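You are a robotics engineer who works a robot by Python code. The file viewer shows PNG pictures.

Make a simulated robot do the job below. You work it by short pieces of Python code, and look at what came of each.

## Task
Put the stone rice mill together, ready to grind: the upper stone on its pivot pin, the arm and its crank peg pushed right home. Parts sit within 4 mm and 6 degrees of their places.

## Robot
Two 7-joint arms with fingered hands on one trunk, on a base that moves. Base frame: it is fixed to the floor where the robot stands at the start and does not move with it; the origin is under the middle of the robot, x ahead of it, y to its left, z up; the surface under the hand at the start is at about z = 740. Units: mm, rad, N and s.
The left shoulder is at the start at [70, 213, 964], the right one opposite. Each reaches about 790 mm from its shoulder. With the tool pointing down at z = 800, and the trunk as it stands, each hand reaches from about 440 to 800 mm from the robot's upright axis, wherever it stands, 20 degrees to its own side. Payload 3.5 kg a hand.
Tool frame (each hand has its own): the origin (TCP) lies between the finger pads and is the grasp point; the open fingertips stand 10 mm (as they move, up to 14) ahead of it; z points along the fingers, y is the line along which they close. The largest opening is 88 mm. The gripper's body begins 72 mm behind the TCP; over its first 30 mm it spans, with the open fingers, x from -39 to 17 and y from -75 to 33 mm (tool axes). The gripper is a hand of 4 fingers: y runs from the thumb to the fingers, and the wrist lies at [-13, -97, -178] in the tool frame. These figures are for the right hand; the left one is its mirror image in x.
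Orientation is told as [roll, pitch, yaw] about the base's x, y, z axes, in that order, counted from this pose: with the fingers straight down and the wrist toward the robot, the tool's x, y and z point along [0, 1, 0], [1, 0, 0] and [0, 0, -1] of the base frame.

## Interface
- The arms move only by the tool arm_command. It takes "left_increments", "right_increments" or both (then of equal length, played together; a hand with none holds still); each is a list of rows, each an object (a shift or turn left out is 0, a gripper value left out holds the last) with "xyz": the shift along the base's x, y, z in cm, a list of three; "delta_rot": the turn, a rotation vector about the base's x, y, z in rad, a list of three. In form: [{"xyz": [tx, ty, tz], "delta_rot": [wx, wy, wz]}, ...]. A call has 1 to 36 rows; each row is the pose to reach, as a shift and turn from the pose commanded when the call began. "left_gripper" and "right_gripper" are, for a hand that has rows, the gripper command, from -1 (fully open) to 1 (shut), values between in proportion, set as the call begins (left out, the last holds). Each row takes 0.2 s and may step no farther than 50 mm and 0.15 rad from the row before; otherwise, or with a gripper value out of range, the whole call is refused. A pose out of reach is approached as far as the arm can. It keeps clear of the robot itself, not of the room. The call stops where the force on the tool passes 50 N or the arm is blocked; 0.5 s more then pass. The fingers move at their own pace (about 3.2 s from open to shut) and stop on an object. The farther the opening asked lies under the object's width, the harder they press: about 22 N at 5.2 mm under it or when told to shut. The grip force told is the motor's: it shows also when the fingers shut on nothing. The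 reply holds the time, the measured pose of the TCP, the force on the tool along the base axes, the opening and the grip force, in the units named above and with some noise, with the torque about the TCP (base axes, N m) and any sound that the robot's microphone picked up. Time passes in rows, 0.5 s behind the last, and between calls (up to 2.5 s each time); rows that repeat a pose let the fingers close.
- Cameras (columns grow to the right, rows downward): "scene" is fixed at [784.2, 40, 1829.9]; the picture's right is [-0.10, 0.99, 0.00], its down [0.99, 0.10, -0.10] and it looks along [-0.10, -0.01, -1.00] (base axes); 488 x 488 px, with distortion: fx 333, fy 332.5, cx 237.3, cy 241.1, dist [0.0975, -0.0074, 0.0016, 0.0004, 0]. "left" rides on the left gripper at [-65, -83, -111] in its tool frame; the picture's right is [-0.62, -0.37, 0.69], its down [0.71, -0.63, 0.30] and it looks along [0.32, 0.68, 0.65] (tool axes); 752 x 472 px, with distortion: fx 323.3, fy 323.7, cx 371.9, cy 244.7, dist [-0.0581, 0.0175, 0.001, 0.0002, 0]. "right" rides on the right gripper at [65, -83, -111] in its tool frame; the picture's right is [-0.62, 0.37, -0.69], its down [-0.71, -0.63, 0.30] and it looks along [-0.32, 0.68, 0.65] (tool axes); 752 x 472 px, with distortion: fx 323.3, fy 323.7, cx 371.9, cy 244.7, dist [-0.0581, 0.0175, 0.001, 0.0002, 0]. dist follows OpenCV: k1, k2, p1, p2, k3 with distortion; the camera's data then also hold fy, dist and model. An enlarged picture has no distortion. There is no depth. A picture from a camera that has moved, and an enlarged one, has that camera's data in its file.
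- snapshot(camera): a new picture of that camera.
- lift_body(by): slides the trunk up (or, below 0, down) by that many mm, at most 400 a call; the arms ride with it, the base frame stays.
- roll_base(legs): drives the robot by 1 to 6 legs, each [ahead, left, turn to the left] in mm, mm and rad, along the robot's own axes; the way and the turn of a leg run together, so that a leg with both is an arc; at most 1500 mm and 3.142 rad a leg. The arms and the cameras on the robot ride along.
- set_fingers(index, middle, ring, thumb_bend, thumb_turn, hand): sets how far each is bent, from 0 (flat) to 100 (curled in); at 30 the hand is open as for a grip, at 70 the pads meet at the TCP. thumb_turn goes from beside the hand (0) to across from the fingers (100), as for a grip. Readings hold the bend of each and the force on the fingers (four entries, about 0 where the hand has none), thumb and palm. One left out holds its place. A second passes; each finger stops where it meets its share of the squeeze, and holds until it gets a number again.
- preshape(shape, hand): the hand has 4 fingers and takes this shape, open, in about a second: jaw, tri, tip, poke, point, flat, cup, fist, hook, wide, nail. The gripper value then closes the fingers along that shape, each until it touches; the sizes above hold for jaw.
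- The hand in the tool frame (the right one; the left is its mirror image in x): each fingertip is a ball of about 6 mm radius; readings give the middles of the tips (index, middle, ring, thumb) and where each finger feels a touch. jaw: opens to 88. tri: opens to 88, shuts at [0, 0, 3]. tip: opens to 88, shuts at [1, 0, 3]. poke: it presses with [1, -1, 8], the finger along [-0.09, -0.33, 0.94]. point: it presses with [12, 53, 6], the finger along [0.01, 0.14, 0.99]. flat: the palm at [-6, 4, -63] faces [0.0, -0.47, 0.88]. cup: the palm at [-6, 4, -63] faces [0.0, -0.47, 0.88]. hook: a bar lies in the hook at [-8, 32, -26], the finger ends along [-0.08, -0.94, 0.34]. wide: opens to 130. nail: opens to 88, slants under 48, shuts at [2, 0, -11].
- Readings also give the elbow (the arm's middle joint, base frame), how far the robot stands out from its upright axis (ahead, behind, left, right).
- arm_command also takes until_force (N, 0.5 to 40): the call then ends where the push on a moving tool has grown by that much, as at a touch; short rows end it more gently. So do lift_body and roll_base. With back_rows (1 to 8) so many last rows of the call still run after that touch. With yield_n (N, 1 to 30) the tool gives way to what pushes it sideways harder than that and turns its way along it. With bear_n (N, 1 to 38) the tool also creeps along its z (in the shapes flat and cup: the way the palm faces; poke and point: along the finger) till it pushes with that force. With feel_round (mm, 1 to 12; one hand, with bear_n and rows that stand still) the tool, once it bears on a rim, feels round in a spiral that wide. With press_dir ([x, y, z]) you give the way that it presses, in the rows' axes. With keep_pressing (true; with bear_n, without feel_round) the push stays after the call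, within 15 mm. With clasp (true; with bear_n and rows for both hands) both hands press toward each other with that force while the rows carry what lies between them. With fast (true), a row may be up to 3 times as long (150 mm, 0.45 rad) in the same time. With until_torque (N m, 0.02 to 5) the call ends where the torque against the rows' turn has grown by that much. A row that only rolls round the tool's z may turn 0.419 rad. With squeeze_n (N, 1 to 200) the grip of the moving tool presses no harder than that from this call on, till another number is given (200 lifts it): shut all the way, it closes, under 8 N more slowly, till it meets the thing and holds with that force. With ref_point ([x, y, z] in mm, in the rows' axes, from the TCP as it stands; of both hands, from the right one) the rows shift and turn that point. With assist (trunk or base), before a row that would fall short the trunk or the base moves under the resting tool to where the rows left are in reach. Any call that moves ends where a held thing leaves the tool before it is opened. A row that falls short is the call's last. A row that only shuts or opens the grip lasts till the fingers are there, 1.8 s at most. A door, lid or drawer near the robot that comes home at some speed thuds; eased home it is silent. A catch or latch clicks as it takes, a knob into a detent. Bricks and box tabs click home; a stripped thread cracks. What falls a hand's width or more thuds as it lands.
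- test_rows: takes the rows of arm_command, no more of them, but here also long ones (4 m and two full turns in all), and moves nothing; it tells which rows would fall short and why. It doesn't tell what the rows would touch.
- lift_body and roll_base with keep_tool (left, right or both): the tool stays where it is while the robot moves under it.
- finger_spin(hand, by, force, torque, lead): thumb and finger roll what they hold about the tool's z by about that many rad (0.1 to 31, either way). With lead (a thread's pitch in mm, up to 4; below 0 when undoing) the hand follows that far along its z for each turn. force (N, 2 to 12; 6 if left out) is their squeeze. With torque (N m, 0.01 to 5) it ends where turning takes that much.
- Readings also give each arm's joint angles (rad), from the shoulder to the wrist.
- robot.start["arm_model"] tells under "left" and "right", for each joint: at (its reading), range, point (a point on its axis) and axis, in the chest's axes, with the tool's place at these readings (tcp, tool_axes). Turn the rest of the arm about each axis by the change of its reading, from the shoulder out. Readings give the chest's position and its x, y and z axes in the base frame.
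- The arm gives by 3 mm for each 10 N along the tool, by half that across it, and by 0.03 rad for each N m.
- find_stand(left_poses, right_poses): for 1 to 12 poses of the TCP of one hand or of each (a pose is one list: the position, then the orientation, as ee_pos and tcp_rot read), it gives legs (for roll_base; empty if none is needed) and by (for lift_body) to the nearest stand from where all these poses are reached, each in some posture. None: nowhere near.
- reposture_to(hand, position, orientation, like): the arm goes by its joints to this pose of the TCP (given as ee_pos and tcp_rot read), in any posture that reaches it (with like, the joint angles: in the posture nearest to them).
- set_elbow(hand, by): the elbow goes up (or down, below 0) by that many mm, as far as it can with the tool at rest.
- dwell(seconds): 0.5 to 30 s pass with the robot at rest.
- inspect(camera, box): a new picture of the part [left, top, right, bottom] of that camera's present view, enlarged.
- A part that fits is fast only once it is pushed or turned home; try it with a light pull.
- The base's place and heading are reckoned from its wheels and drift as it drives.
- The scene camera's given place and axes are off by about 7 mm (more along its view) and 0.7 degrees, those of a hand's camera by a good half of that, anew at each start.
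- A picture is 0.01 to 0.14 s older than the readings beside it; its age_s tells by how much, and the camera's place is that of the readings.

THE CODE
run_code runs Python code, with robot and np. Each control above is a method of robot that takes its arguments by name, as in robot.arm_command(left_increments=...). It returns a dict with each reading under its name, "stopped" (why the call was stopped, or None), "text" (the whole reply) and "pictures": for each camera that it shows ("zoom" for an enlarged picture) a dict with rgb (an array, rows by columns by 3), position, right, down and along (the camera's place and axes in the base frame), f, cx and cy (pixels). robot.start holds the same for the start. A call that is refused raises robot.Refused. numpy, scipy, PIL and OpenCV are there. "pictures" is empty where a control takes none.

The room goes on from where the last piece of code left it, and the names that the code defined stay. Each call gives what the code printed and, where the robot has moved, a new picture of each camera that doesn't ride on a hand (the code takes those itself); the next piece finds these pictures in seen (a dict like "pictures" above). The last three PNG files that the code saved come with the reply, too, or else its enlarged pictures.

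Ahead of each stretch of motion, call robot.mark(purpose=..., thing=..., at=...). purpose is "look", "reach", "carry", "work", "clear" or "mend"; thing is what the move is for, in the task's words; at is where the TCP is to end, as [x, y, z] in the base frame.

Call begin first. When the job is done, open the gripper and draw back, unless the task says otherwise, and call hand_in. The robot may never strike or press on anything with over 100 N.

Request:
begin()

```text
The code runs in /workdir/runs/start0.
time_s: 0.0
left_ee_pos: [498.2, 174.6, 993.5]
left_tcp_rot: [0.001, 0.002, 0.0]
left_wrist_force: [0.3, -0.3, -0.1]
left_torque: [-0.03, -0.02, -0.01]
left_gripper_width: 87.5
left_grasp_force: 0.0
left_shape: jaw
left_bend: [30.0, 30.0, 30.0, 30.0, 97.0]
left_finger forces: [0.1, 0.0, 0.0, 0.0, 0.0, 0.1]
left_fingertips: [[-5.3, 49.3, 2.4], [9.1, 50.3, 3.0], [23.7, 50.4, 0.6], [0.4, -50.1, 0.4]]
left_joint angles: [2.965, 0.323, 0.499, 1.866, 0.653, -0.478, -0.194]
left_elbow: [146.4, 292.4, 1239.4]
right_ee_pos: [507.2, -226.4, 991.0]
right_tcp_rot: [0.002, 0.001, 0.001]
right_wrist_force: [0.5, 0.3, 0.9]
right_torque: [0.03, -0.01, 0.02]
right_gripper_width: 87.7
right_grasp_force: 0.0
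right_shape: jaw
right_bend: [30.0, 30.0, 30.0, 30.0, 97.0]
right_finger forces: [0.0, 0.0, 0.0, 0.0, 0.0, 0.0]
right_fingertips: [[4.8, 49.1, 2.4], [-8.2, 50.6, 3.1], [-22.8, 49.5, -0.1], [-0.5, -49.5, 0.8]]
right_joint angles: [2.965, 0.422, 0.421, 1.838, 0.67, -0.468, -0.34]
right_elbow: [144.1, -323.3, 1228.7]
trunk travel left (down, up): [-527.0, 313.0]
robot x, y, heading: [-1.6, -3.5, 0.002]
stands out: [572.0, 265.0, 361.0, 395.0]
chest position: [3.3, -0.5, 965.1]
chest axes: [[1.0, 0.0, -0.0024], [0.0, 1.0, 0.0002], [0.0024, -0.0002, 1.0]]
at 0 s; pictures: scene
```

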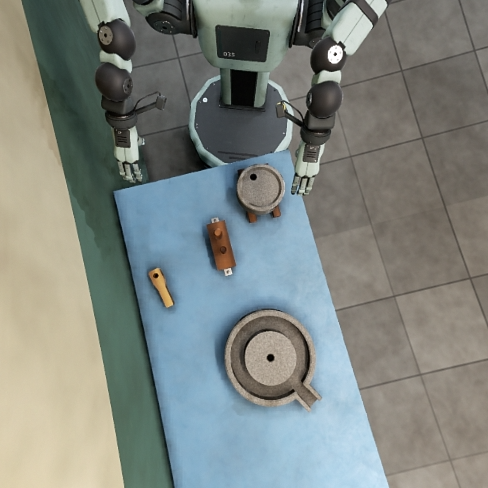

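```python
print(robot.start.keys())
p=robot.start['pictures']['scene']
print({k:v for k,v in p.items() if k!='rgb'})
from PIL import Image
Z={}
for n,b in dict(stone=[220,150,302,232],arm=[180,205,262,287],peg=[120,247,202,329],base=[210,295,335,420]).items():
    r=robot.inspect(camera='scene',box=b)
    z=r['pictures']['zoom'];Z[n]=z
    print(n,{k:v for k,v in z.items() if k!='rgb'},z['rgb'].shape)
    Image.fromarray(z['rgb']).save(n+'.png') if n!='base' else None
print(robot.start['arm_model'])
```

```text
dict_keys(['stopped', 'text', 'time_s', 'left_ee_pos', 'left_tcp_rot', 'left_wrist_force', 'left_torque', 'left_gripper_width', 'left_grasp_force', 'left_shape', 'left_bend', 'left_finger forces', 'left_fingertips', 'left_joint angles', 'left_elbow', 'right_ee_pos', 'right_tcp_rot', 'right_wrist_force', 'right_torque', 'right_gripper_width', 'right_grasp_force', 'right_shape', 'right_bend', 'right_finger forces', 'right_fingertips', 'right_joint angles', 'right_elbow', 'trunk travel left (down, up)', 'robot x, y, heading', 'stands out', 'chest position', 'chest axes', 'pictures', 'arm_model'])
{'position': array([ 784.2,   40. , 1829.9]), 'right': array([-0.1032,  0.9947,  0.    ]), 'down': array([ 0.99  ,  0.1027, -0.0969]), 'along': array([-0.0964, -0.01  , -0.9953]), 'f': 333.0, 'cx': 237.3, 'cy': 241.1, 'fy': 332.5, 'dist': array([ 0.0975, -0.0074,  0.0016,  0.0004,  0.    ]), 'model': 'radial', 'age_s': 0.095}
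stone {'position': array([ 784.2,   40. , 1829.9]), 'right': array([-0.1032,  0.9947,  0.    ]), 'down': array([ 0.99  ,  0.1027, -0.0969]), 'along': array([-0.0964, -0.01  , -0.9953]), 'f': 1986.7, 'cx': 103.4, 'cy': 541.5, 'age_s': 0.095} (488, 488, 3)
arm {'position': array([ 784.2,   40. , 1829.9]), 'right': array([-0.1032,  0.9947,  0.    ]), 'down': array([ 0.99  ,  0.1027, -0.0969]), 'along': array([-0.0964, -0.01  , -0.9953]), 'f': 1982.8, 'cx': 340.5, 'cy': 214.8, 'age_s': 0.095} (488, 488, 3)
peg {'position': array([ 784.2,   40. , 1829.9]), 'right': array([-0.1032,  0.9947,  0.    ]), 'down': array([ 0.99  ,  0.1027, -0.0969]), 'along': array([-0.0964, -0.01  , -0.9953]), 'f': 1994.4, 'cx': 696.0, 'cy': -34.5, 'age_s': 0.095} (488, 488, 3)
base {'position': array([ 784.2,   40. , 1829.9]), 'right': array([-0.1032,  0.9947,  0.    ]), 'down': array([ 0.99  ,  0.1027, -0.0969]), 'along': array([-0.0964, -0.01  , -0.9953]), 'f': 1312.6, 'cx': 107.1, 'cy': -204.4, 'age_s': 0.095} (488, 488, 3)
{'left': {'at': [2.96497, 0.32254, 0.49864, 1.86541, 0.65363, -0.47752, -0.19443], 'range': [[-1.15192, 2.96706], [-0.40143, 2.56563], [-2.56563, 2.56563], [0.03491, 2.51327], [-1.46608, 1.46608], [-2.00713, 2.00713], [-3.00197, 3.00197]], 'point': [[67.7, 145.6, 0.3], [67.7, 213.1, 0.3], [82.2, 241.1, 83.0], [142.0, 293.5, 275.8], [332.4, 181.9, 241.0], [397.2, 188.3, 209.5], [430.5, 188.3, 165.7]], 'axis': [[0.0, -1.0, 0.0002], [-0.9849, 0.0, 0.1733], [-0.1644, -0.3171, -0.934], [0.4228, 0.8329, -0.3571], [0.416, 0.1717, 0.893], [0.1538, -0.9811, 0.117], [-0.6048, 0.0002, 0.7964]], 'slides': [False, False, False, False, False, False, False], 'tcp': [494.8, 175.7, 32.1], 'tool_axes': [[0.0, 1.0, -0.0002], [1.0, 0.0, 0.0038], [0.0038, -0.0002, -1.0]]}, 'right': {'at': [2.96531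, 0.42272, 0.42097, 1.83801, 0.67003, -0.4674, -0.33982], 'range': [[-1.15192, 2.96706], [-0.40143, 2.56563], [-2.56563, 2.56563], [0.03491, 2.51327], [-1.46608, 1.46608], [-2.00713, 2.00713], [-3.00197, 3.00197]], 'point': [[67.7, -145.2, 0.4], [67.7, -212.7, 0.4], [81.7, -249.0, 79.9], [141.1, -322.9, 265.7], [341.7, -227.9, 239.7], [405.2, -238.7, 206.9], [438.5, -238.8, 163.2]], 'axis': [[0.0, -1.0, 0.0002], [0.9849, 0.0, -0.173], [0.1578, -0.41, 0.8983], [-0.3377, 0.8325, 0.4393], [-0.3972, 0.2971, -0.8683], [-0.2652, -0.9429, -0.2013], [0.6054, -0.0004, -0.796]], 'slides': [False, False, False, False, False, False, False], 'tcp': [502.9, -226.2, 29.5], 'tool_axes': [[-0.0001, 1.0, -0.0006], [1.0, 0.0001, 0.0044], [0.0044, -0.0006, -1.0]]}}
at 0 s; pictures: stone.png, arm.png, peg.png
```

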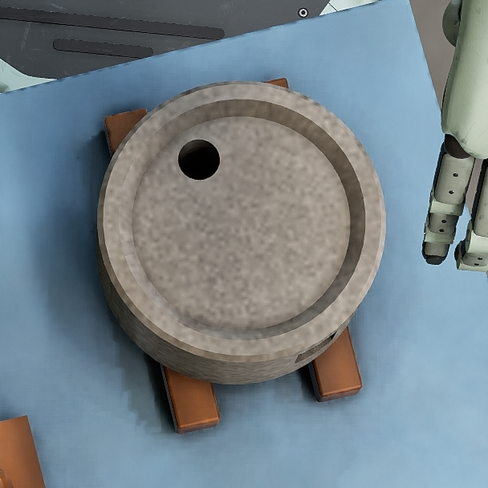

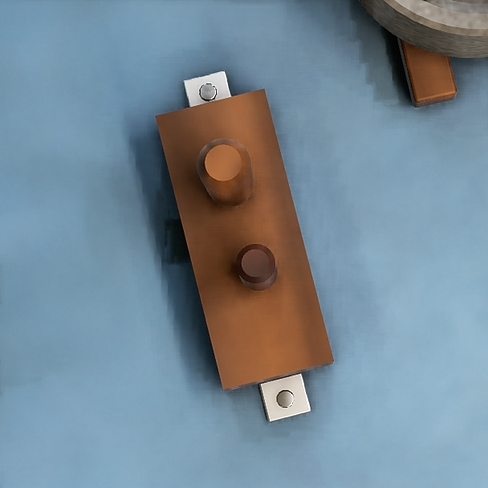

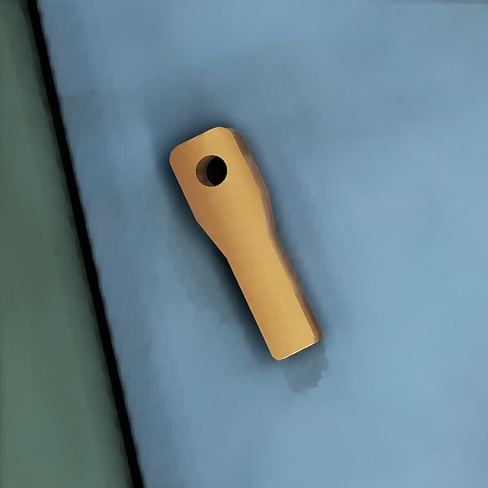

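```python
Image.fromarray(Z['base']['rgb']).resize((976,976),Image.LANCZOS).save('base.png')
S={}
for c in ['left','right']:
    r=robot.snapshot(camera=c);z=r['pictures'][c];S[c]=z
    print({k:v for k,v in z.items() if k!='rgb'})
    Image.fromarray(z['rgb']).save(c+'.png')
```

```text
{'position': array([ 415.3,  110.5, 1105.6]), 'right': array([-0.3685, -0.6201, -0.6926]), 'down': array([-0.6304,  0.7142, -0.3041]), 'along': array([ 0.6832,  0.3246, -0.6541]), 'f': 323.3, 'cx': 371.9, 'cy': 244.7, 'fy': 323.7, 'dist': array([-0.0581,  0.0175,  0.001 ,  0.0002,  0.    ]), 'model': 'radial', 'age_s': 0.089}
{'position': array([ 425. , -160.9, 1102.5]), 'right': array([ 0.3705, -0.6174,  0.6939]), 'down': array([-0.628 , -0.717 , -0.3027]), 'along': array([ 0.6844, -0.3235, -0.6534]), 'f': 323.3, 'cx': 371.9, 'cy': 244.7, 'fy': 323.7, 'dist': array([-0.0581,  0.0175,  0.001 ,  0.0002,  0.    ]), 'model': 'radial', 'age_s': 0.085}
at 0 s; pictures: base.png, left.png, right.png
```

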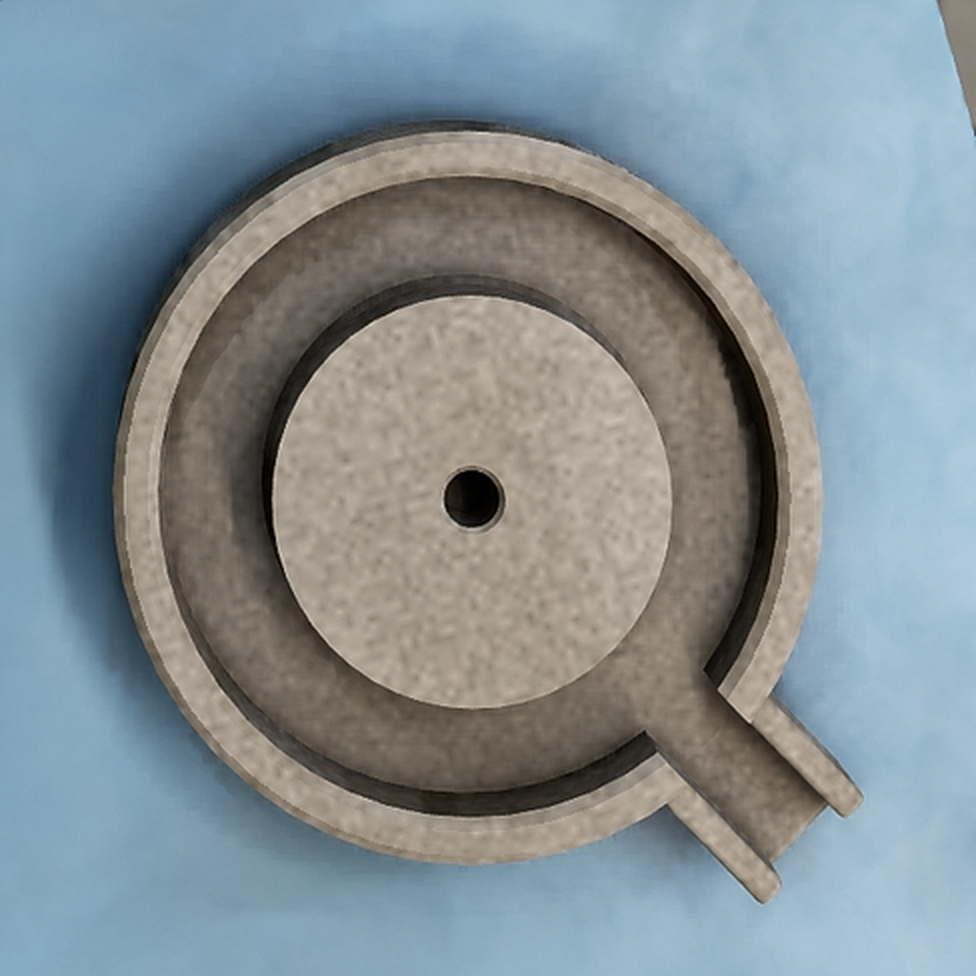

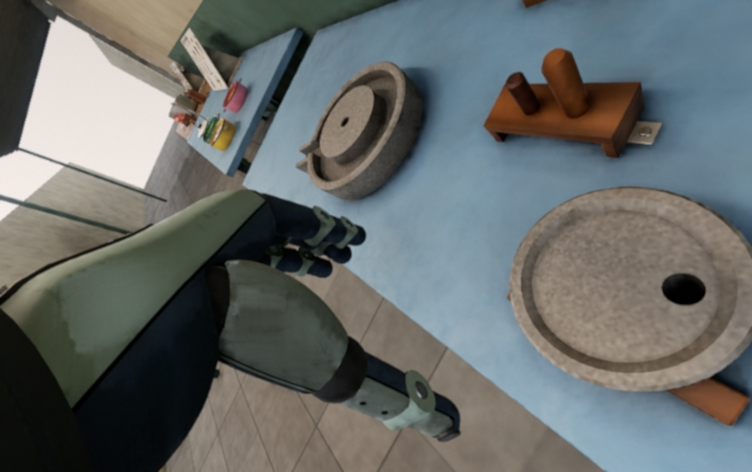

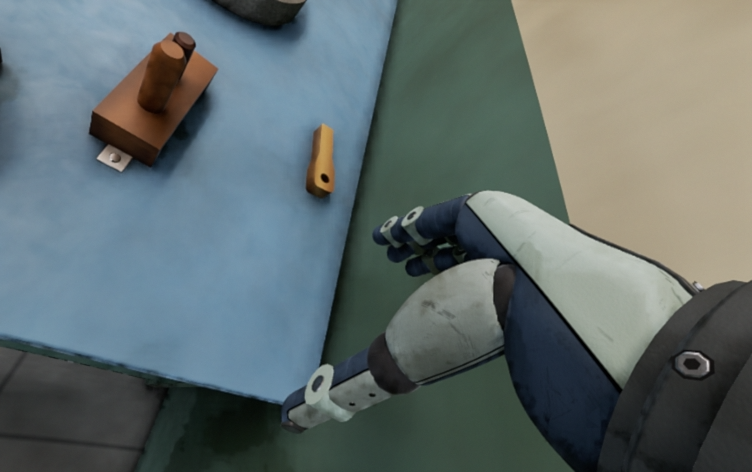

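```python
import cv2
from scipy.spatial.transform import Rotation as Rot
from scipy.optimize import least_squares
np.set_printoptions(precision=3,suppress=True,linewidth=150)
def zoom(cam,box,name,scale=1):
    r=robot.inspect(camera=cam,box=box);z=r['pictures']['zoom'];Z[name]=z
    im=Image.fromarray(z['rgb'])
    if scale!=1: im=im.resize((int(im.width*scale),int(im.height*scale)),Image.LANCZOS)
    im.save(name+'.png');return z
def ray(p,u,v):
    x=(u-p['cx'])/p['f'];y=(v-p['cy'])/p.get('fy',p['f'])
    if 'dist' in p:
        x,y=cv2.undistortPoints(np.array([[[x,y]]],float),np.eye(3),np.array(p['dist'],float))[0,0]
    d=p['right']*x+p['down']*y+p['along'];return d/np.linalg.norm(d)
def atz(p,u,v,z):
    d=ray(p,u,v);return p['position']+d*(z-p['position'][2])/d[2]
def proj(p,P):
    P=np.atleast_2d(P)-p['position']
    c=np.c_[P@p['right'],P@p['down'],P@p['along']]
    K=np.array([[p['f'],0,p['cx']],[0,p.get('fy',p['f']),p['cy']],[0,0,1]])
    return cv2.projectPoints(c,np.zeros(3),np.zeros(3),K,np.array(p.get('dist',np.zeros(5)),float))[0][:,0]
def tri(*obs):
    A=np.zeros((3,3));b=np.zeros(3)
    for p,u,v in obs:
        d=ray(p,u,v);M=np.eye(3)-np.outer(d,d);A+=M;b+=M@p['position']
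    X=np.linalg.solve(A,b)
    return X,[round(float(np.linalg.norm(np.cross(X-p['position'],ray(p,u,v)))),1) for p,u,v in obs]
z=zoom('left',[470,35,680,167],'Lrack');print(z['rgb'].shape)
zoom('right',[45,20,290,174],'Rrack')
zoom('right',[245,112,395,206],'Rarm');
```

```text
(472, 752, 3)
at 0 s; pictures: Lrack.png, Rrack.png, Rarm.png
```

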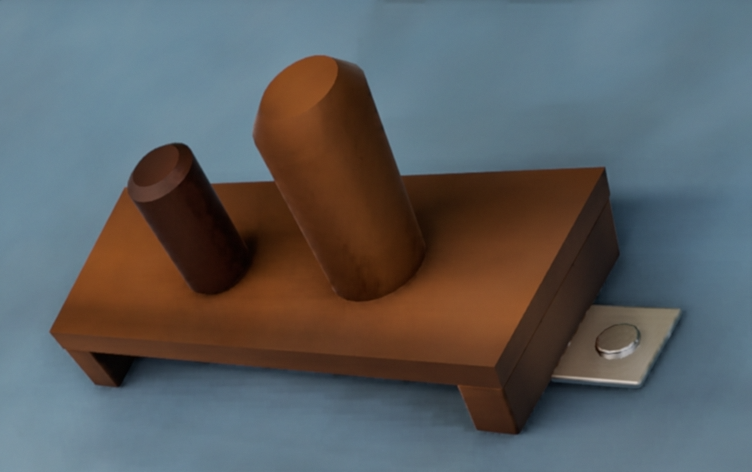

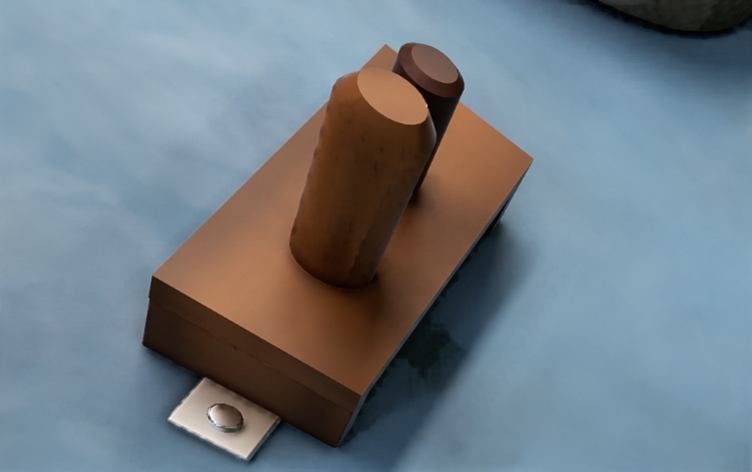

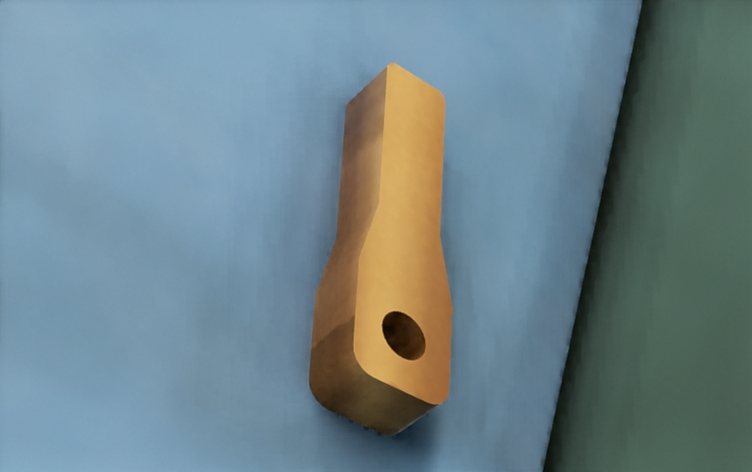

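```python
zoom('left',[250,55,490,206],'Lbase')
zoom('left',[400,180,752,430],'Lstone')
zoom('scene',[255,190,290,225],'Ssock',1.5);
```

```text
at 0 s; pictures: Lbase.png, Lstone.png, Ssock.png
```

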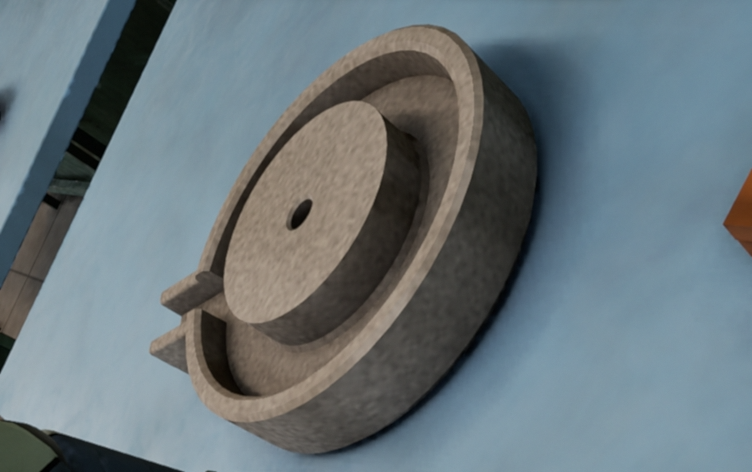

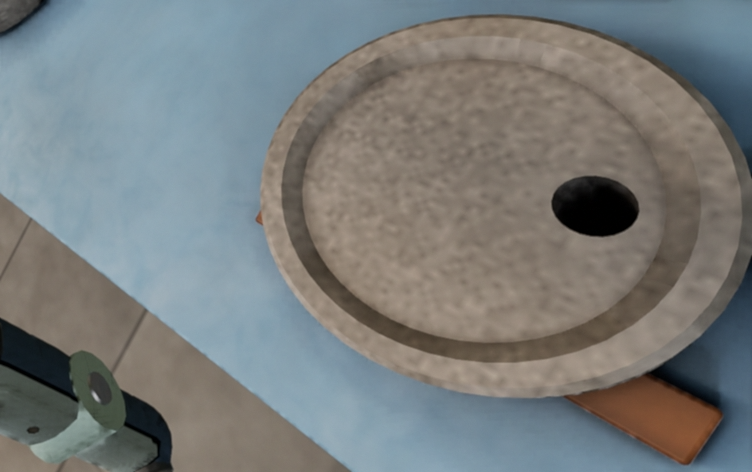

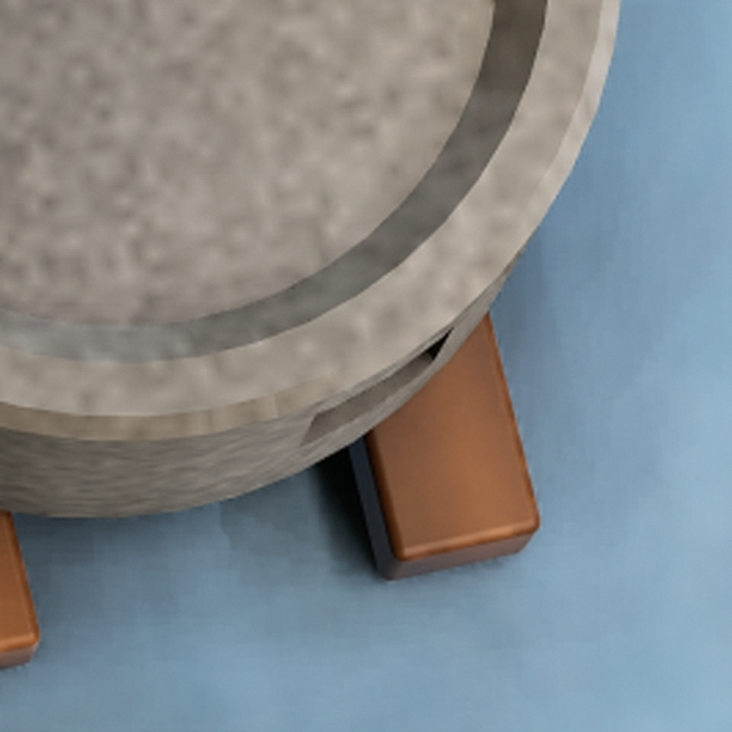

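```python
OBS=dict(
 rNR=[('arm',156,115),('Lrack',605,167),('Rrack',361,395)],
 rNL=[('arm',265,89),('Lrack',497,367),('Rrack',152,277)],
 rFL=[('arm',333,363),('Lrack',51,331),('Rrack',387,44)],
 rFR=[('arm',224,390),('Rrack',533,158)],
 screw=[('arm',208,91),('Lrack',618,338),('Rrack',226,415)],
 peg=[('arm',223,162),('Lrack',299,88),('Rrack',392,96)],
 pin=[('arm',257,263),('Lrack',156,166),('Rrack',435,63)],
 bhole=[('base',236.8,249),('Lbase',300,214)],
 feed=[('stone',199,160),('Lstone',595,206)],
 ahole=[('peg',211.5,171),('Rarm',404,335)],
 foot=[('Lrack',518,433),('Rrack',143,344)],
 tabL=[('arm',225,71),('Lrack',640,385),('Rrack',168,419)],
 tabR=[('arm',184,81),('Lrack',683,309),('Rrack',247,459)],
)
for k,o in OBS.items(): print(k,*tri(*[(Z[n],u,v) for n,u,v in o]))
for n in ['stone','arm','peg']:
    Image.fromarray(Z[n]['rgb']).resize((976,976),Image.LANCZOS).save(n+'.png')
```

```text
rNR [631.601 -68.867 768.15 ] [9.0, 3.0, 9.8]
rNL [610.262 -11.448 767.016] [9.9, 2.6, 9.9]
rFL [755.525  41.898 768.647] [9.9, 0.5, 9.8]
rFR [777.02  -14.456 768.194] [9.3, 9.3]
screw [609.549 -44.658 732.15 ] [9.9, 3.0, 10.0]
peg [663.363 -23.878 850.101] [8.9, 1.5, 9.6]
pin [710.69   -2.885 826.416] [8.5, 1.2, 9.3]
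bhole [1019.156  169.623  802.193] [6.0, 6.0]
feed [468.557  61.384 770.088] [1.8, 1.8]
ahole [ 816.386 -211.901  748.182] [7.3, 7.3]
foot [601.186  -7.985 740.387] [0.6, 0.6]
tabL [596.258 -36.806 728.008] [10.1, 3.3, 9.9]
tabR [604.504 -59.278 728.403] [9.9, 3.5, 10.1]
at 0 s; pictures: stone.png, arm.png, peg.png
```

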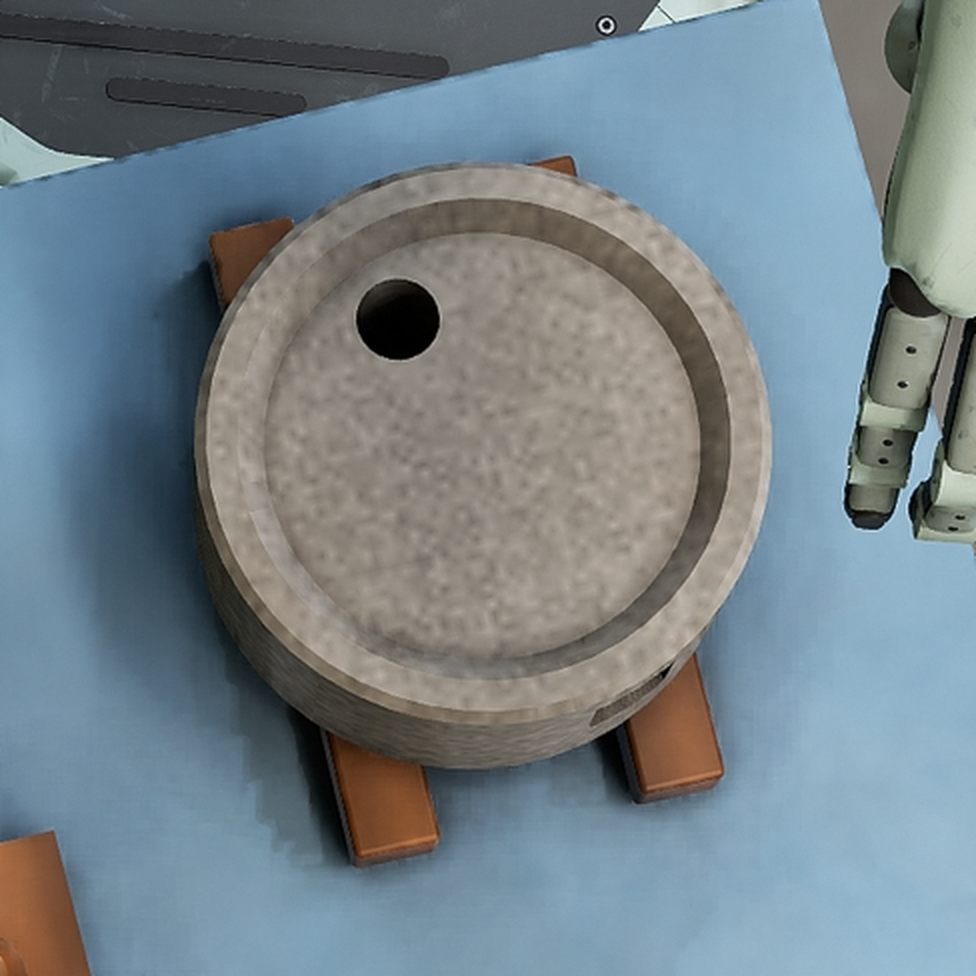

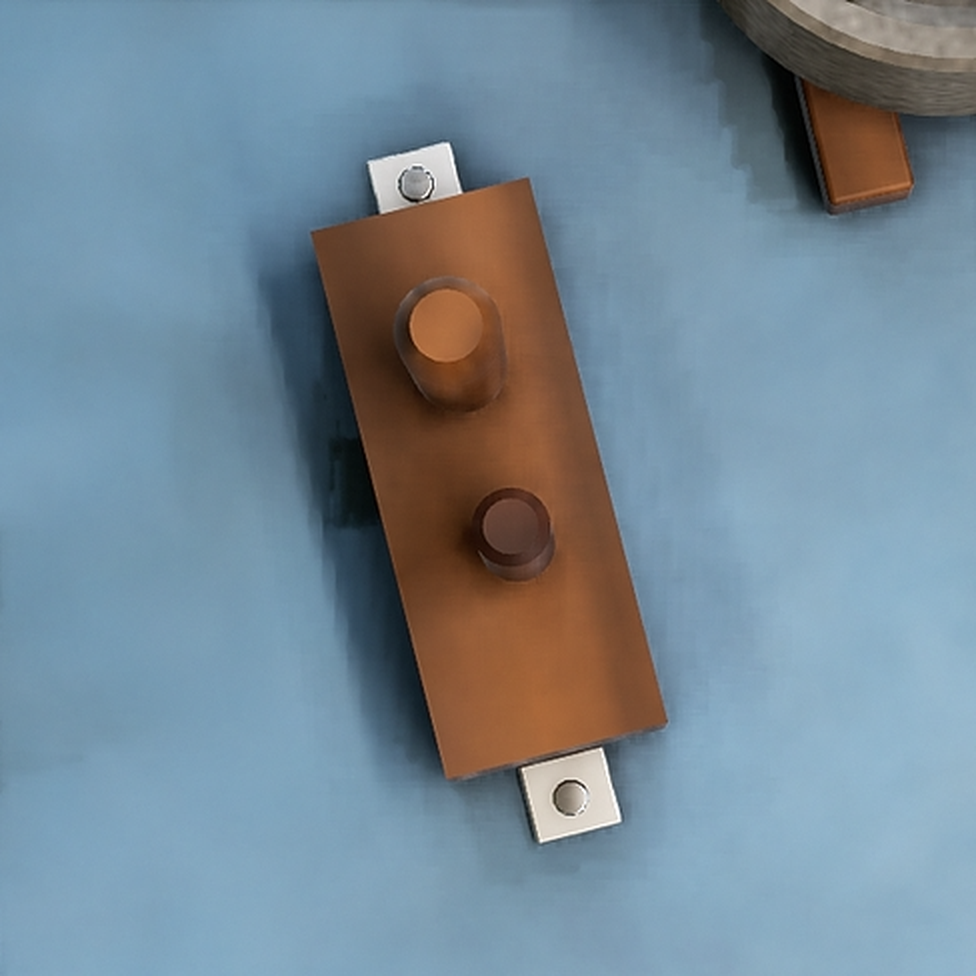

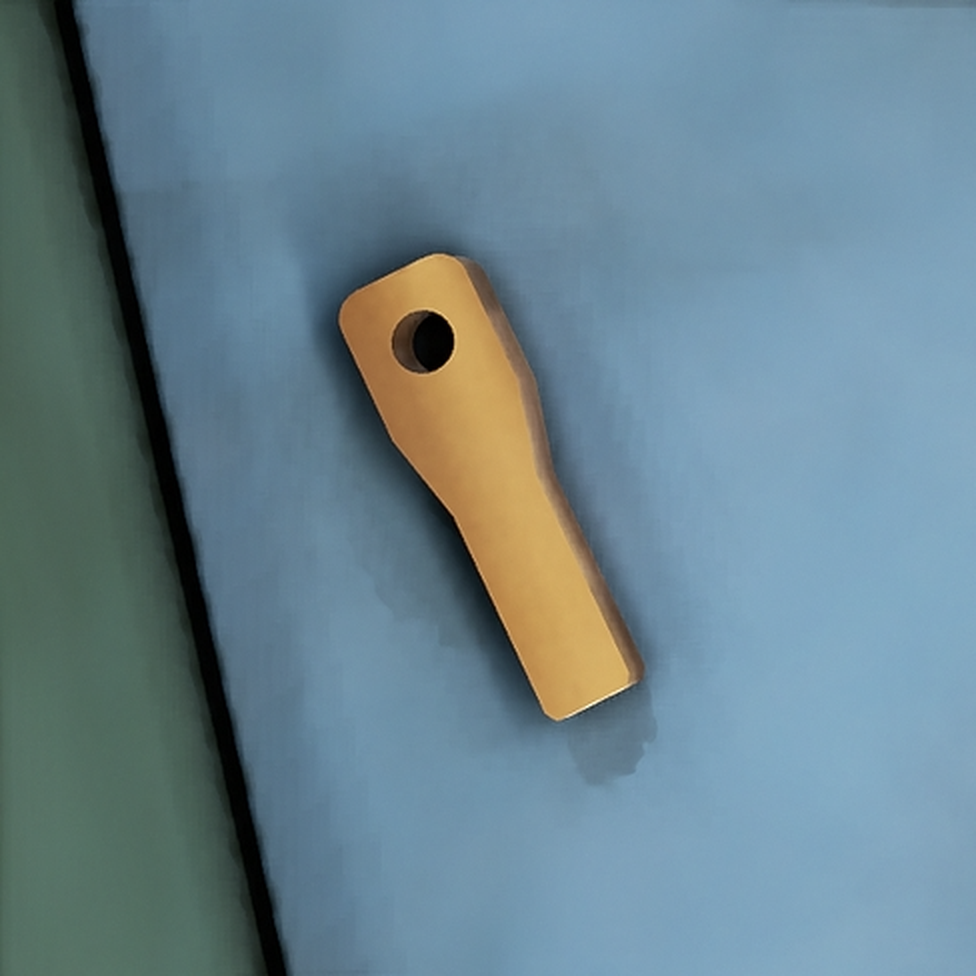

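```python
R0=np.array([[0,1,0],[1,0,0],[0,0,-1.]]).T
def Rt(rpy): return Rot.from_euler('xyz',rpy).as_matrix()@R0
def pose(r,h): return np.array(r[h+'_ee_pos'],float),Rt(r[h+'_tcp_rot'])
from PIL import ImageDraw
def overlay(z,pts,name,scale=1,rad=3,col='red'):
    im=Image.fromarray(z['rgb'])
    if scale!=1: im=im.resize((int(im.width*scale),int(im.height*scale)),Image.LANCZOS)
    d=ImageDraw.Draw(im)
    for u,v in proj(z,pts):
        u=(u+.5)*scale-.5;v=(v+.5)*scale-.5
        d.ellipse([u-rad,v-rad,u+rad,v+rad],outline=col)
    im.save(name+'.png');return im
st=robot.start
ims=[]
for h,b in [('left',[280,160,325,205]),('right',[108,148,153,193])]:
    z=zoom('scene',b,'Sf'+h)
    P,R=pose(st,h);T=P+np.array(st[h+'_fingertips'])@R.T
    print(T,proj(z,T));ims.append(overlay(z,T,'Sf'+h))
Image.fromarray(np.hstack([np.array(i) for i in ims])).save('both.png')
for h,b in [('left',[200,200,600,451]),('right',[152,200,552,451])]:
    z=zoom(h,b,'Hf'+h)
    P,R=pose(st,h);T=P+np.array(st[h+'_fingertips'])@R.T
    print(proj(z,T), z['f']*6/((T-z['position'])@z['along']));overlay(z,T,'Hf'+h)
```

```text
[[547.495 169.302 990.996]
 [548.494 183.703 990.409]
 [548.599 198.301 992.823]
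 [448.099 175.    993.201]] [[ 187.406  287.572]
 [ 247.298  298.489]
 [ 310.973  302.558]
 [ 248.727 -118.701]]
[[ 556.293 -221.546  988.561]
 [ 557.805 -234.543  987.833]
 [ 556.723 -249.151  991.005]
 [ 457.7   -226.948  990.249]] [[ 395.722  285.538]
 [ 341.379  287.112]
 [ 276.827  272.5  ]
 [ 424.842 -119.045]]
[[303.553  62.874]
 [276.7    93.815]
 [244.829 122.822]
 [451.213 382.254]] [19.074 18.498 18.189 30.091]
[[436.888  69.224]
 [461.189  96.206]
 [493.831 127.272]
 [289.351 387.883]] [19.123 18.547 18.362 30.038]
at 0 s; pictures: both.png, Hfleft.png, Hfright.png
```

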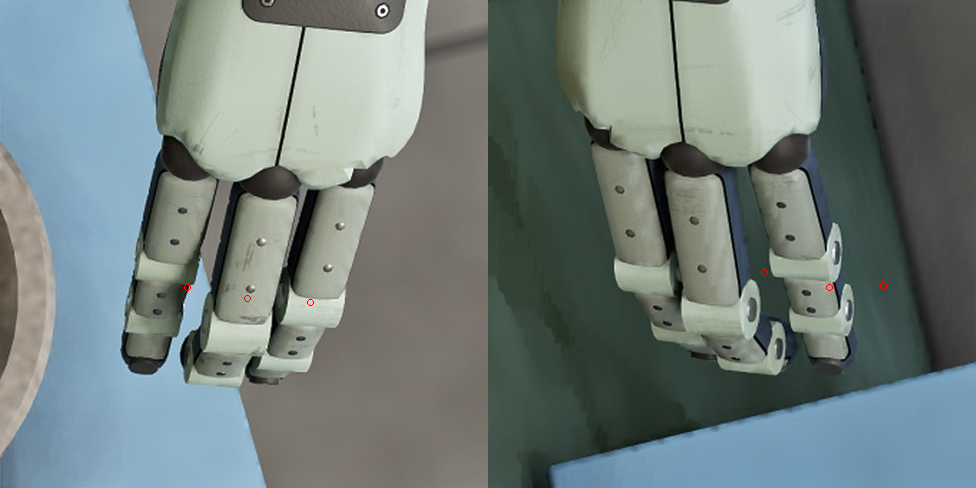

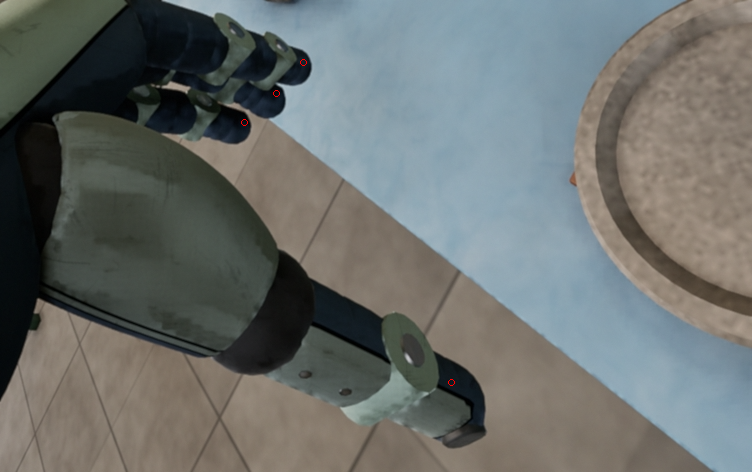

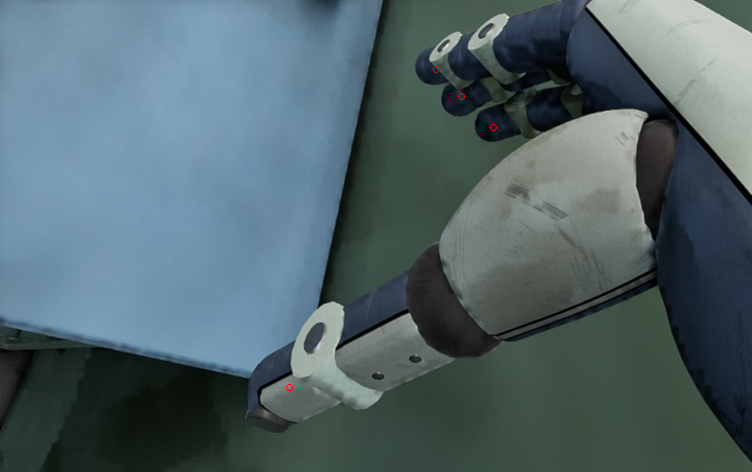

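```python
CAM={}
for n in ['stone','arm','peg','base','Ssock','Sfleft','Sfright']: CAM[n]='scene'
for n in ['Lrack','Lbase','Lstone','Hfleft']: CAM[n]='left'
for n in ['Rrack','Rarm','Hfright']: CAM[n]='right'
Z['L0']=S['left'];Z['R0']=S['right'];Z['S0']=st['pictures']['scene'];CAM.update(L0='left',R0='right',S0='scene')
_zoom=zoom
def zoom(cam,box,name,scale=1):
    CAM[name]=cam;return _zoom(cam,box,name,scale)
def snap(cam,name):
    z=robot.snapshot(camera=cam)['pictures'][cam];Z[name]=z;CAM[name]=cam;Image.fromarray(z['rgb']).save(name+'.png');return z
def corr(p,c):
    M=np.c_[p['right'],p['down'],p['along']]
    M2=M@Rot.from_rotvec(c[3:]).as_matrix()
    q=dict(p);q['position']=p['position']+M@c[:3];q['right'],q['down'],q['along']=M2.T
    return q
KN=[]
def tips(r,h):
    P,R=pose(r,h);return P+np.array(r[h+'_fingertips'])@R.T
TL=tips(st,'left');TR=tips(st,'right')
KN+=[('Sfleft',144,349,TL[0],5),('Sfright',341,349,TR[0],5)]
KN+=[('Hfleft',292,66,TL[0],3),('Hfleft',267,99,TL[1],3),('Hfleft',233,125,TL[2],3),('Hfleft',455,408,TL[3],9)]
KN+=[('Hfright',435,66,TR[0],3),('Hfright',460,97,TR[1],3),('Hfright',493,123,TR[2],3),('Hfright',278,394,TR[3],9)]
cams=['scene','left','right']
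def BA(extra=None):
    global CC,PT
    keys=list(OBS)
    X0=np.array([tri(*[(Z[n],u,v) for n,u,v in OBS[k]])[0] for k in keys])
    def res(x):
        c={n:x[6*i:6*i+6]*np.array([1,1,1,1e-3,1e-3,1e-3]) for i,n in enumerate(cams)};X=x[18:].reshape(-1,3);out=[]
        out+=list(c['scene']/np.array([5,5,9,.009,.009,.009]))
        for h in cams[1:]: out+=list(c[h]/np.array([3,3,4,.005,.005,.005]))
        cache={}
        def cz(n):
            if n not in cache: cache[n]=corr(Z[n],c[CAM[n]])
            return cache[n]
        for k,P in zip(keys,X):
            for n,u,v in OBS[k]: out+=list((proj(cz(n),P)[0]-[u,v])/1.5)
        for n,u,v,P,s in KN: out+=list((proj(cz(n),P)[0]-[u,v])/s)
        D=dict(zip(keys,X))
        zz=[D[k][2] for k in ['rNR','rNL','rFL','rFR']];out+=list((np.array(zz)-np.mean(zz))/0.3)
        if extra: out+=extra(D,cz)
        return np.array(out)
    s=least_squares(res,np.r_[np.zeros(18),X0.ravel()])
    CC={n:s.x[6*i:6*i+6]*np.array([1,1,1,1e-3,1e-3,1e-3]) for i,n in enumerate(cams)};PT=dict(zip(keys,s.x[18:].reshape(-1,3)))
    sd=np.sqrt(np.diag(np.linalg.inv(s.jac.T@s.jac)))
    print('cost',s.cost,len(s.fun));print(s.x[:18].reshape(3,6))
    for k,e in zip(keys,sd[18:].reshape(-1,3)): print(k,PT[k].round(1),e.round(1),[np.round(proj(C(n),PT[k])[0]-[u,v],0).tolist() for n,u,v in OBS[k]])
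def C(n): return corr(Z[n],CC[CAM[n]])
BA()
```

```text
cost 10.842886494880586 110
[[ 2.784 -5.726  5.844 10.801  9.108  1.648]
 [ 2.708 -1.035  4.883 -0.095  1.017  2.764]
 [ 0.885  0.086 -0.517 -1.846 -1.53   2.881]]
rNR [621.4 -63.2 778.8] [1.1 0.7 2. ] [[-0.0, 1.0], [0.0, 1.0], [0.0, 0.0]]
rNL [600.5  -7.3 778.6] [1.1 0.7 2. ] [[-1.0, -1.0], [-0.0, -0.0], [0.0, -1.0]]
rFL [742.   44.1 778.7] [1.5 0.9 2. ] [[0.0, -1.0], [-1.0, -0.0], [0.0, 0.0]]
rFR [762.3 -11.5 778.7] [1.6 0.9 2.1] [[0.0, -0.0], [0.0, -0.0]]
screw [599.8 -39.4 744.8] [1.1 0.8 2.4] [[0.0, 1.0], [0.0, -0.0], [-0.0, 0.0]]
peg [652.7 -19.6 857.3] [1.1 0.6 1.5] [[1.0, 1.0], [1.0, 0.0], [0.0, -0.0]]
pin [698.7   0.3 834.3] [1.3 0.7 1.7] [[-1.0, 0.0], [-0.0, 0.0], [-0.0, -0.0]]
bhole [998.2 171.4 808.9] [2.8 1.6 2.9] [[-0.0, -0.0], [-0.0, 0.0]]
feed [463.6  69.6 815.1] [0.9 0.8 3. ] [[0.0, 0.0], [0.0, -0.0]]
ahole [ 797.  -203.6  763.2] [1.9 1.1 2.3] [[0.0, 0.0], [0.0, 0.0]]
foot [601.5  -7.3 739.6] [1.2 0.8 2.5] [[0.0, 0.0], [0.0, -1.0]]
tabL [586.9 -31.8 740.9] [1.1 0.8 2.4] [[-0.0, 0.0], [-0.0, -0.0], [-1.0, 1.0]]
tabR [594.6 -53.6 741.5] [1.1 0.8 2.4] [[0.0, -0.0], [-0.0, -0.0], [-0.0, 0.0]]
at 0 s; pictures: none, as the robot has not moved
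```

```python
def A2(n,u,v,z,s=2): return atz(C(n),(u+.5)/s-.5,(v+.5)/s-.5,z)
def circ(P):
    P=np.array(P)[:,:2];A=np.c_[2*P,np.ones(len(P))];s=np.linalg.lstsq(A,(P**2).sum(1),rcond=None)[0]
    r=np.sqrt(s[2]+s[0]**2+s[1]**2);return s[:2].round(1),round(r,2),np.std(np.linalg.norm(P-s[:2],axis=1)).round(2)
# inner rim edge
for z in [815,820,823,826,830]:
    print(z,circ([A2('stone',u,v,z) for u,v in [(480,197),(731,440),(485,680),(238,440)]]),circ([A2('Lstone',u,v,z,1) for u,v in [(281,190),(480,36),(701,212),(510,363)]]))
print('outer',circ([A2('stone',u,v,820) for u,v in [(480,160),(772,440),(485,724),(195,440)]]))
print('bottom edge',[np.linalg.norm(A2('stone',470,769,z)[:2]-[493,94]) for z in [750,755,760,765]])
print('batten',A2('stone',358,856,755),A2('stone',356,867,740),A2('stone',358,856,760),A2('stone',439,838,757),A2('stone',723,772,757),A2('stone',640,792,757),A2('stone',209,236,757),A2('stone',573,156,757))
for z in [775,780,790,800,805,810]:
    print(z,[A2('Ssock',u,v,z,1.5)[:2].round(1) for u,v in [(317,417),(452,329),(302,446),(437,359)]])
print('lower',circ([A2('base',u,v,809) for u,v in [(472,295),(673,500),(478,709),(272,500)]]))
print('hole',circ([A2('base',u,v,809) for u,v in [(474,465),(506,498),(474,532),(443,498)]]),circ([A2('base',u,v,807) for u,v in [(473,470),(501,498),(473,527),(446,498)]]))
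for z in [795,800,805,810]:
  print('basin',z,circ([A2('base',u,v,z) for u,v in [(470,176),(790,495),(470,817),(158,495)]]),circ([A2('Lbase',u,v,z,1) for u,v in [(410,50),(459,110),(255,397),(201,330),(408,267)]]))
print('spout',A2('base',863,798,800),A2('base',765,903,800))
print('pin',circ([A2('arm',u,v,831) for u,v in [(512,488),(551,527),(512,567),(473,527)]]))
print('peg',circ([A2('arm',u,v,848) for u,v in [(446,276),(502,330),(394,330)]]))
ap=[(340,305),(445,252),(390,437),(522,380),(455,518),(540,480),(543,710),(629,672),(556,720),(628,686)]
AP=np.array([A2('peg',u,v,763.2) for u,v in ap]);print(AP)
d=(AP[6]+AP[7]-AP[4]-AP[5])/2;print(np.degrees(np.arctan2(d[1],d[0])))
d=(AP[6]+AP[7])/2-PT['ahole'];d[2]=0;d/=np.linalg.norm(d);print(np.degrees(np.arctan2(d[1],d[0])))
print(np.c_[(AP-PT['ahole'])@d,(AP-PT['ahole'])@np.cross([0,0,1],d)])
print('ahole',circ([A2('peg',u,v,763) for u,v in [(423,310),(455,342),(423,374),(391,342)]]))
print('table',[A2('S0',u,v,740,1).round() for u,v in [(114,191),(289,150),(388,487),(175,487)]])
print('floor wall',[A2('S0',u,v,0,1).round() for u,v in [(145,180),(130,20)]])
Image.fromarray(Z['S0']['rgb']).resize((976,976),Image.LANCZOS).save('S0.png')
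```

```text
815 (array([492.2,  94.8]), np.float64(64.3), np.float64(0.08)) (array([497.2,  94.6]), np.float64(65.97), np.float64(0.02))
820 (array([493.6,  94.6]), np.float64(63.98), np.float64(0.08)) (array([495.8,  94.9]), np.float64(64.81), np.float64(0.02))
823 (array([494.4,  94.4]), np.float64(63.79), np.float64(0.08)) (array([495. ,  95.1]), np.float64(64.12), np.float64(0.02))
826 (array([495.3,  94.3]), np.float64(63.6), np.float64(0.08)) (array([494.1,  95.2]), np.float64(63.43), np.float64(0.02))
830 (array([496.4,  94.1]), np.float64(63.34), np.float64(0.08)) (array([493. ,  95.4]), np.float64(62.51), np.float64(0.02))
outer (array([494.4,  94.4]), np.float64(74.78), np.float64(0.0))
bottom edge [np.float64(74.71086224735205), np.float64(75.65044851157612), np.float64(76.59207839535168), np.float64(77.53567744267161)]
batten [595.233  74.518 755.   ] [595.793  74.72  740.   ] [596.086  74.367 760.   ] [588.385  95.924 757.   ] [562.303 171.35  757.   ] [570.135 149.286 757.   ] [426.978  16.668 757.   ] [393.773 114.851 757.   ]
775 [array([553. , 134.4]), array([537.3, 153.8]), array([557.8, 132.5]), array([542.2, 151.9])]
780 [array([554.1, 133.9]), array([538.4, 153.2]), array([558.8, 132.1]), array([543.3, 151.4])]
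790 [array([556.3, 133. ]), array([540.7, 152.2]), array([560.9, 131.2]), array([545.5, 150.3])]
800 [array([558.4, 132.2]), array([543. , 151.1]), array([563. , 130.3]), array([547.8, 149.3])]
805 [array([559.5, 131.7]), array([544.1, 150.6]), array([564.1, 129.9]), array([548.9, 148.7])]
810 [array([560.5, 131.3]), array([545.3, 150. ]), array([565.1, 129.5]), array([550. , 148.2])]
lower (array([998.9, 170.9]), np.float64(75.34), np.float64(0.0))
hole (array([998.1, 171.5]), np.float64(12.02), np.float64(0.18)) (array([998.6, 171.4]), np.float64(10.38), np.float64(0.02))
basin 795 (array([999. , 173.1]), np.float64(119.37), np.float64(1.04)) (array([1002.4,  171.2]), np.float64(118.35), np.float64(0.62))
basin 800 (array([997.9, 172.4]), np.float64(118.79), np.float64(1.03)) (array([992.8, 170.2]), np.float64(116.41), np.float64(0.61))
basin 805 (array([996.8, 171.8]), np.float64(118.22), np.float64(1.03)) (array([983.3, 169.2]), np.float64(114.48), np.float64(0.6))
basin 810 (array([995.7, 171.2]), np.float64(117.64), np.float64(1.02)) (array([973.7, 168.2]), np.float64(112.55), np.float64(0.59))
spout [1094.109  327.514  800.   ] [1135.135  293.826  800.   ]
pin (array([698.5,   0.2]), np.float64(9.88), np.float64(0.08))
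peg (array([652.4, -20.1]), np.float64(13.4), np.float64(0.0))
[[ 789.439 -226.887  763.2  ]
 [ 772.779 -201.086  763.2  ]
 [ 822.47  -209.349  763.2  ]
 [ 804.165 -176.662  763.2  ]
 [ 841.724 -189.687  763.2  ]
 [ 829.655 -168.714  763.2  ]
 [ 888.779 -160.57   763.2  ]
 [ 876.799 -139.404  763.2  ]
 [ 890.997 -156.874  763.2  ]
 [ 880.414 -139.227  763.2  ]]
31.809338282093588
31.99646127684305
[[-18.77  -15.754]
 [-19.228  14.954]
 [ 18.535 -18.383]
 [ 20.331  19.037]
 [ 45.282 -11.91 ]
 [ 46.16   12.272]
 [100.617 -12.149]
 [101.672  12.149]
 [104.456 -10.19 ]
 [104.832  10.384]]
ahole (array([ 796.9, -203.9]), np.float64(8.43), np.float64(0.01))
table [array([ 536., -378.,  740.]), array([336., 181., 740.]), array([1323.,  542.,  740.]), array([1390.,  -68.,  740.])]
floor wall [array([ 291., -506.,    0.]), array([-612., -692.,    0.])]
at 0 s; pictures: S0.png
```

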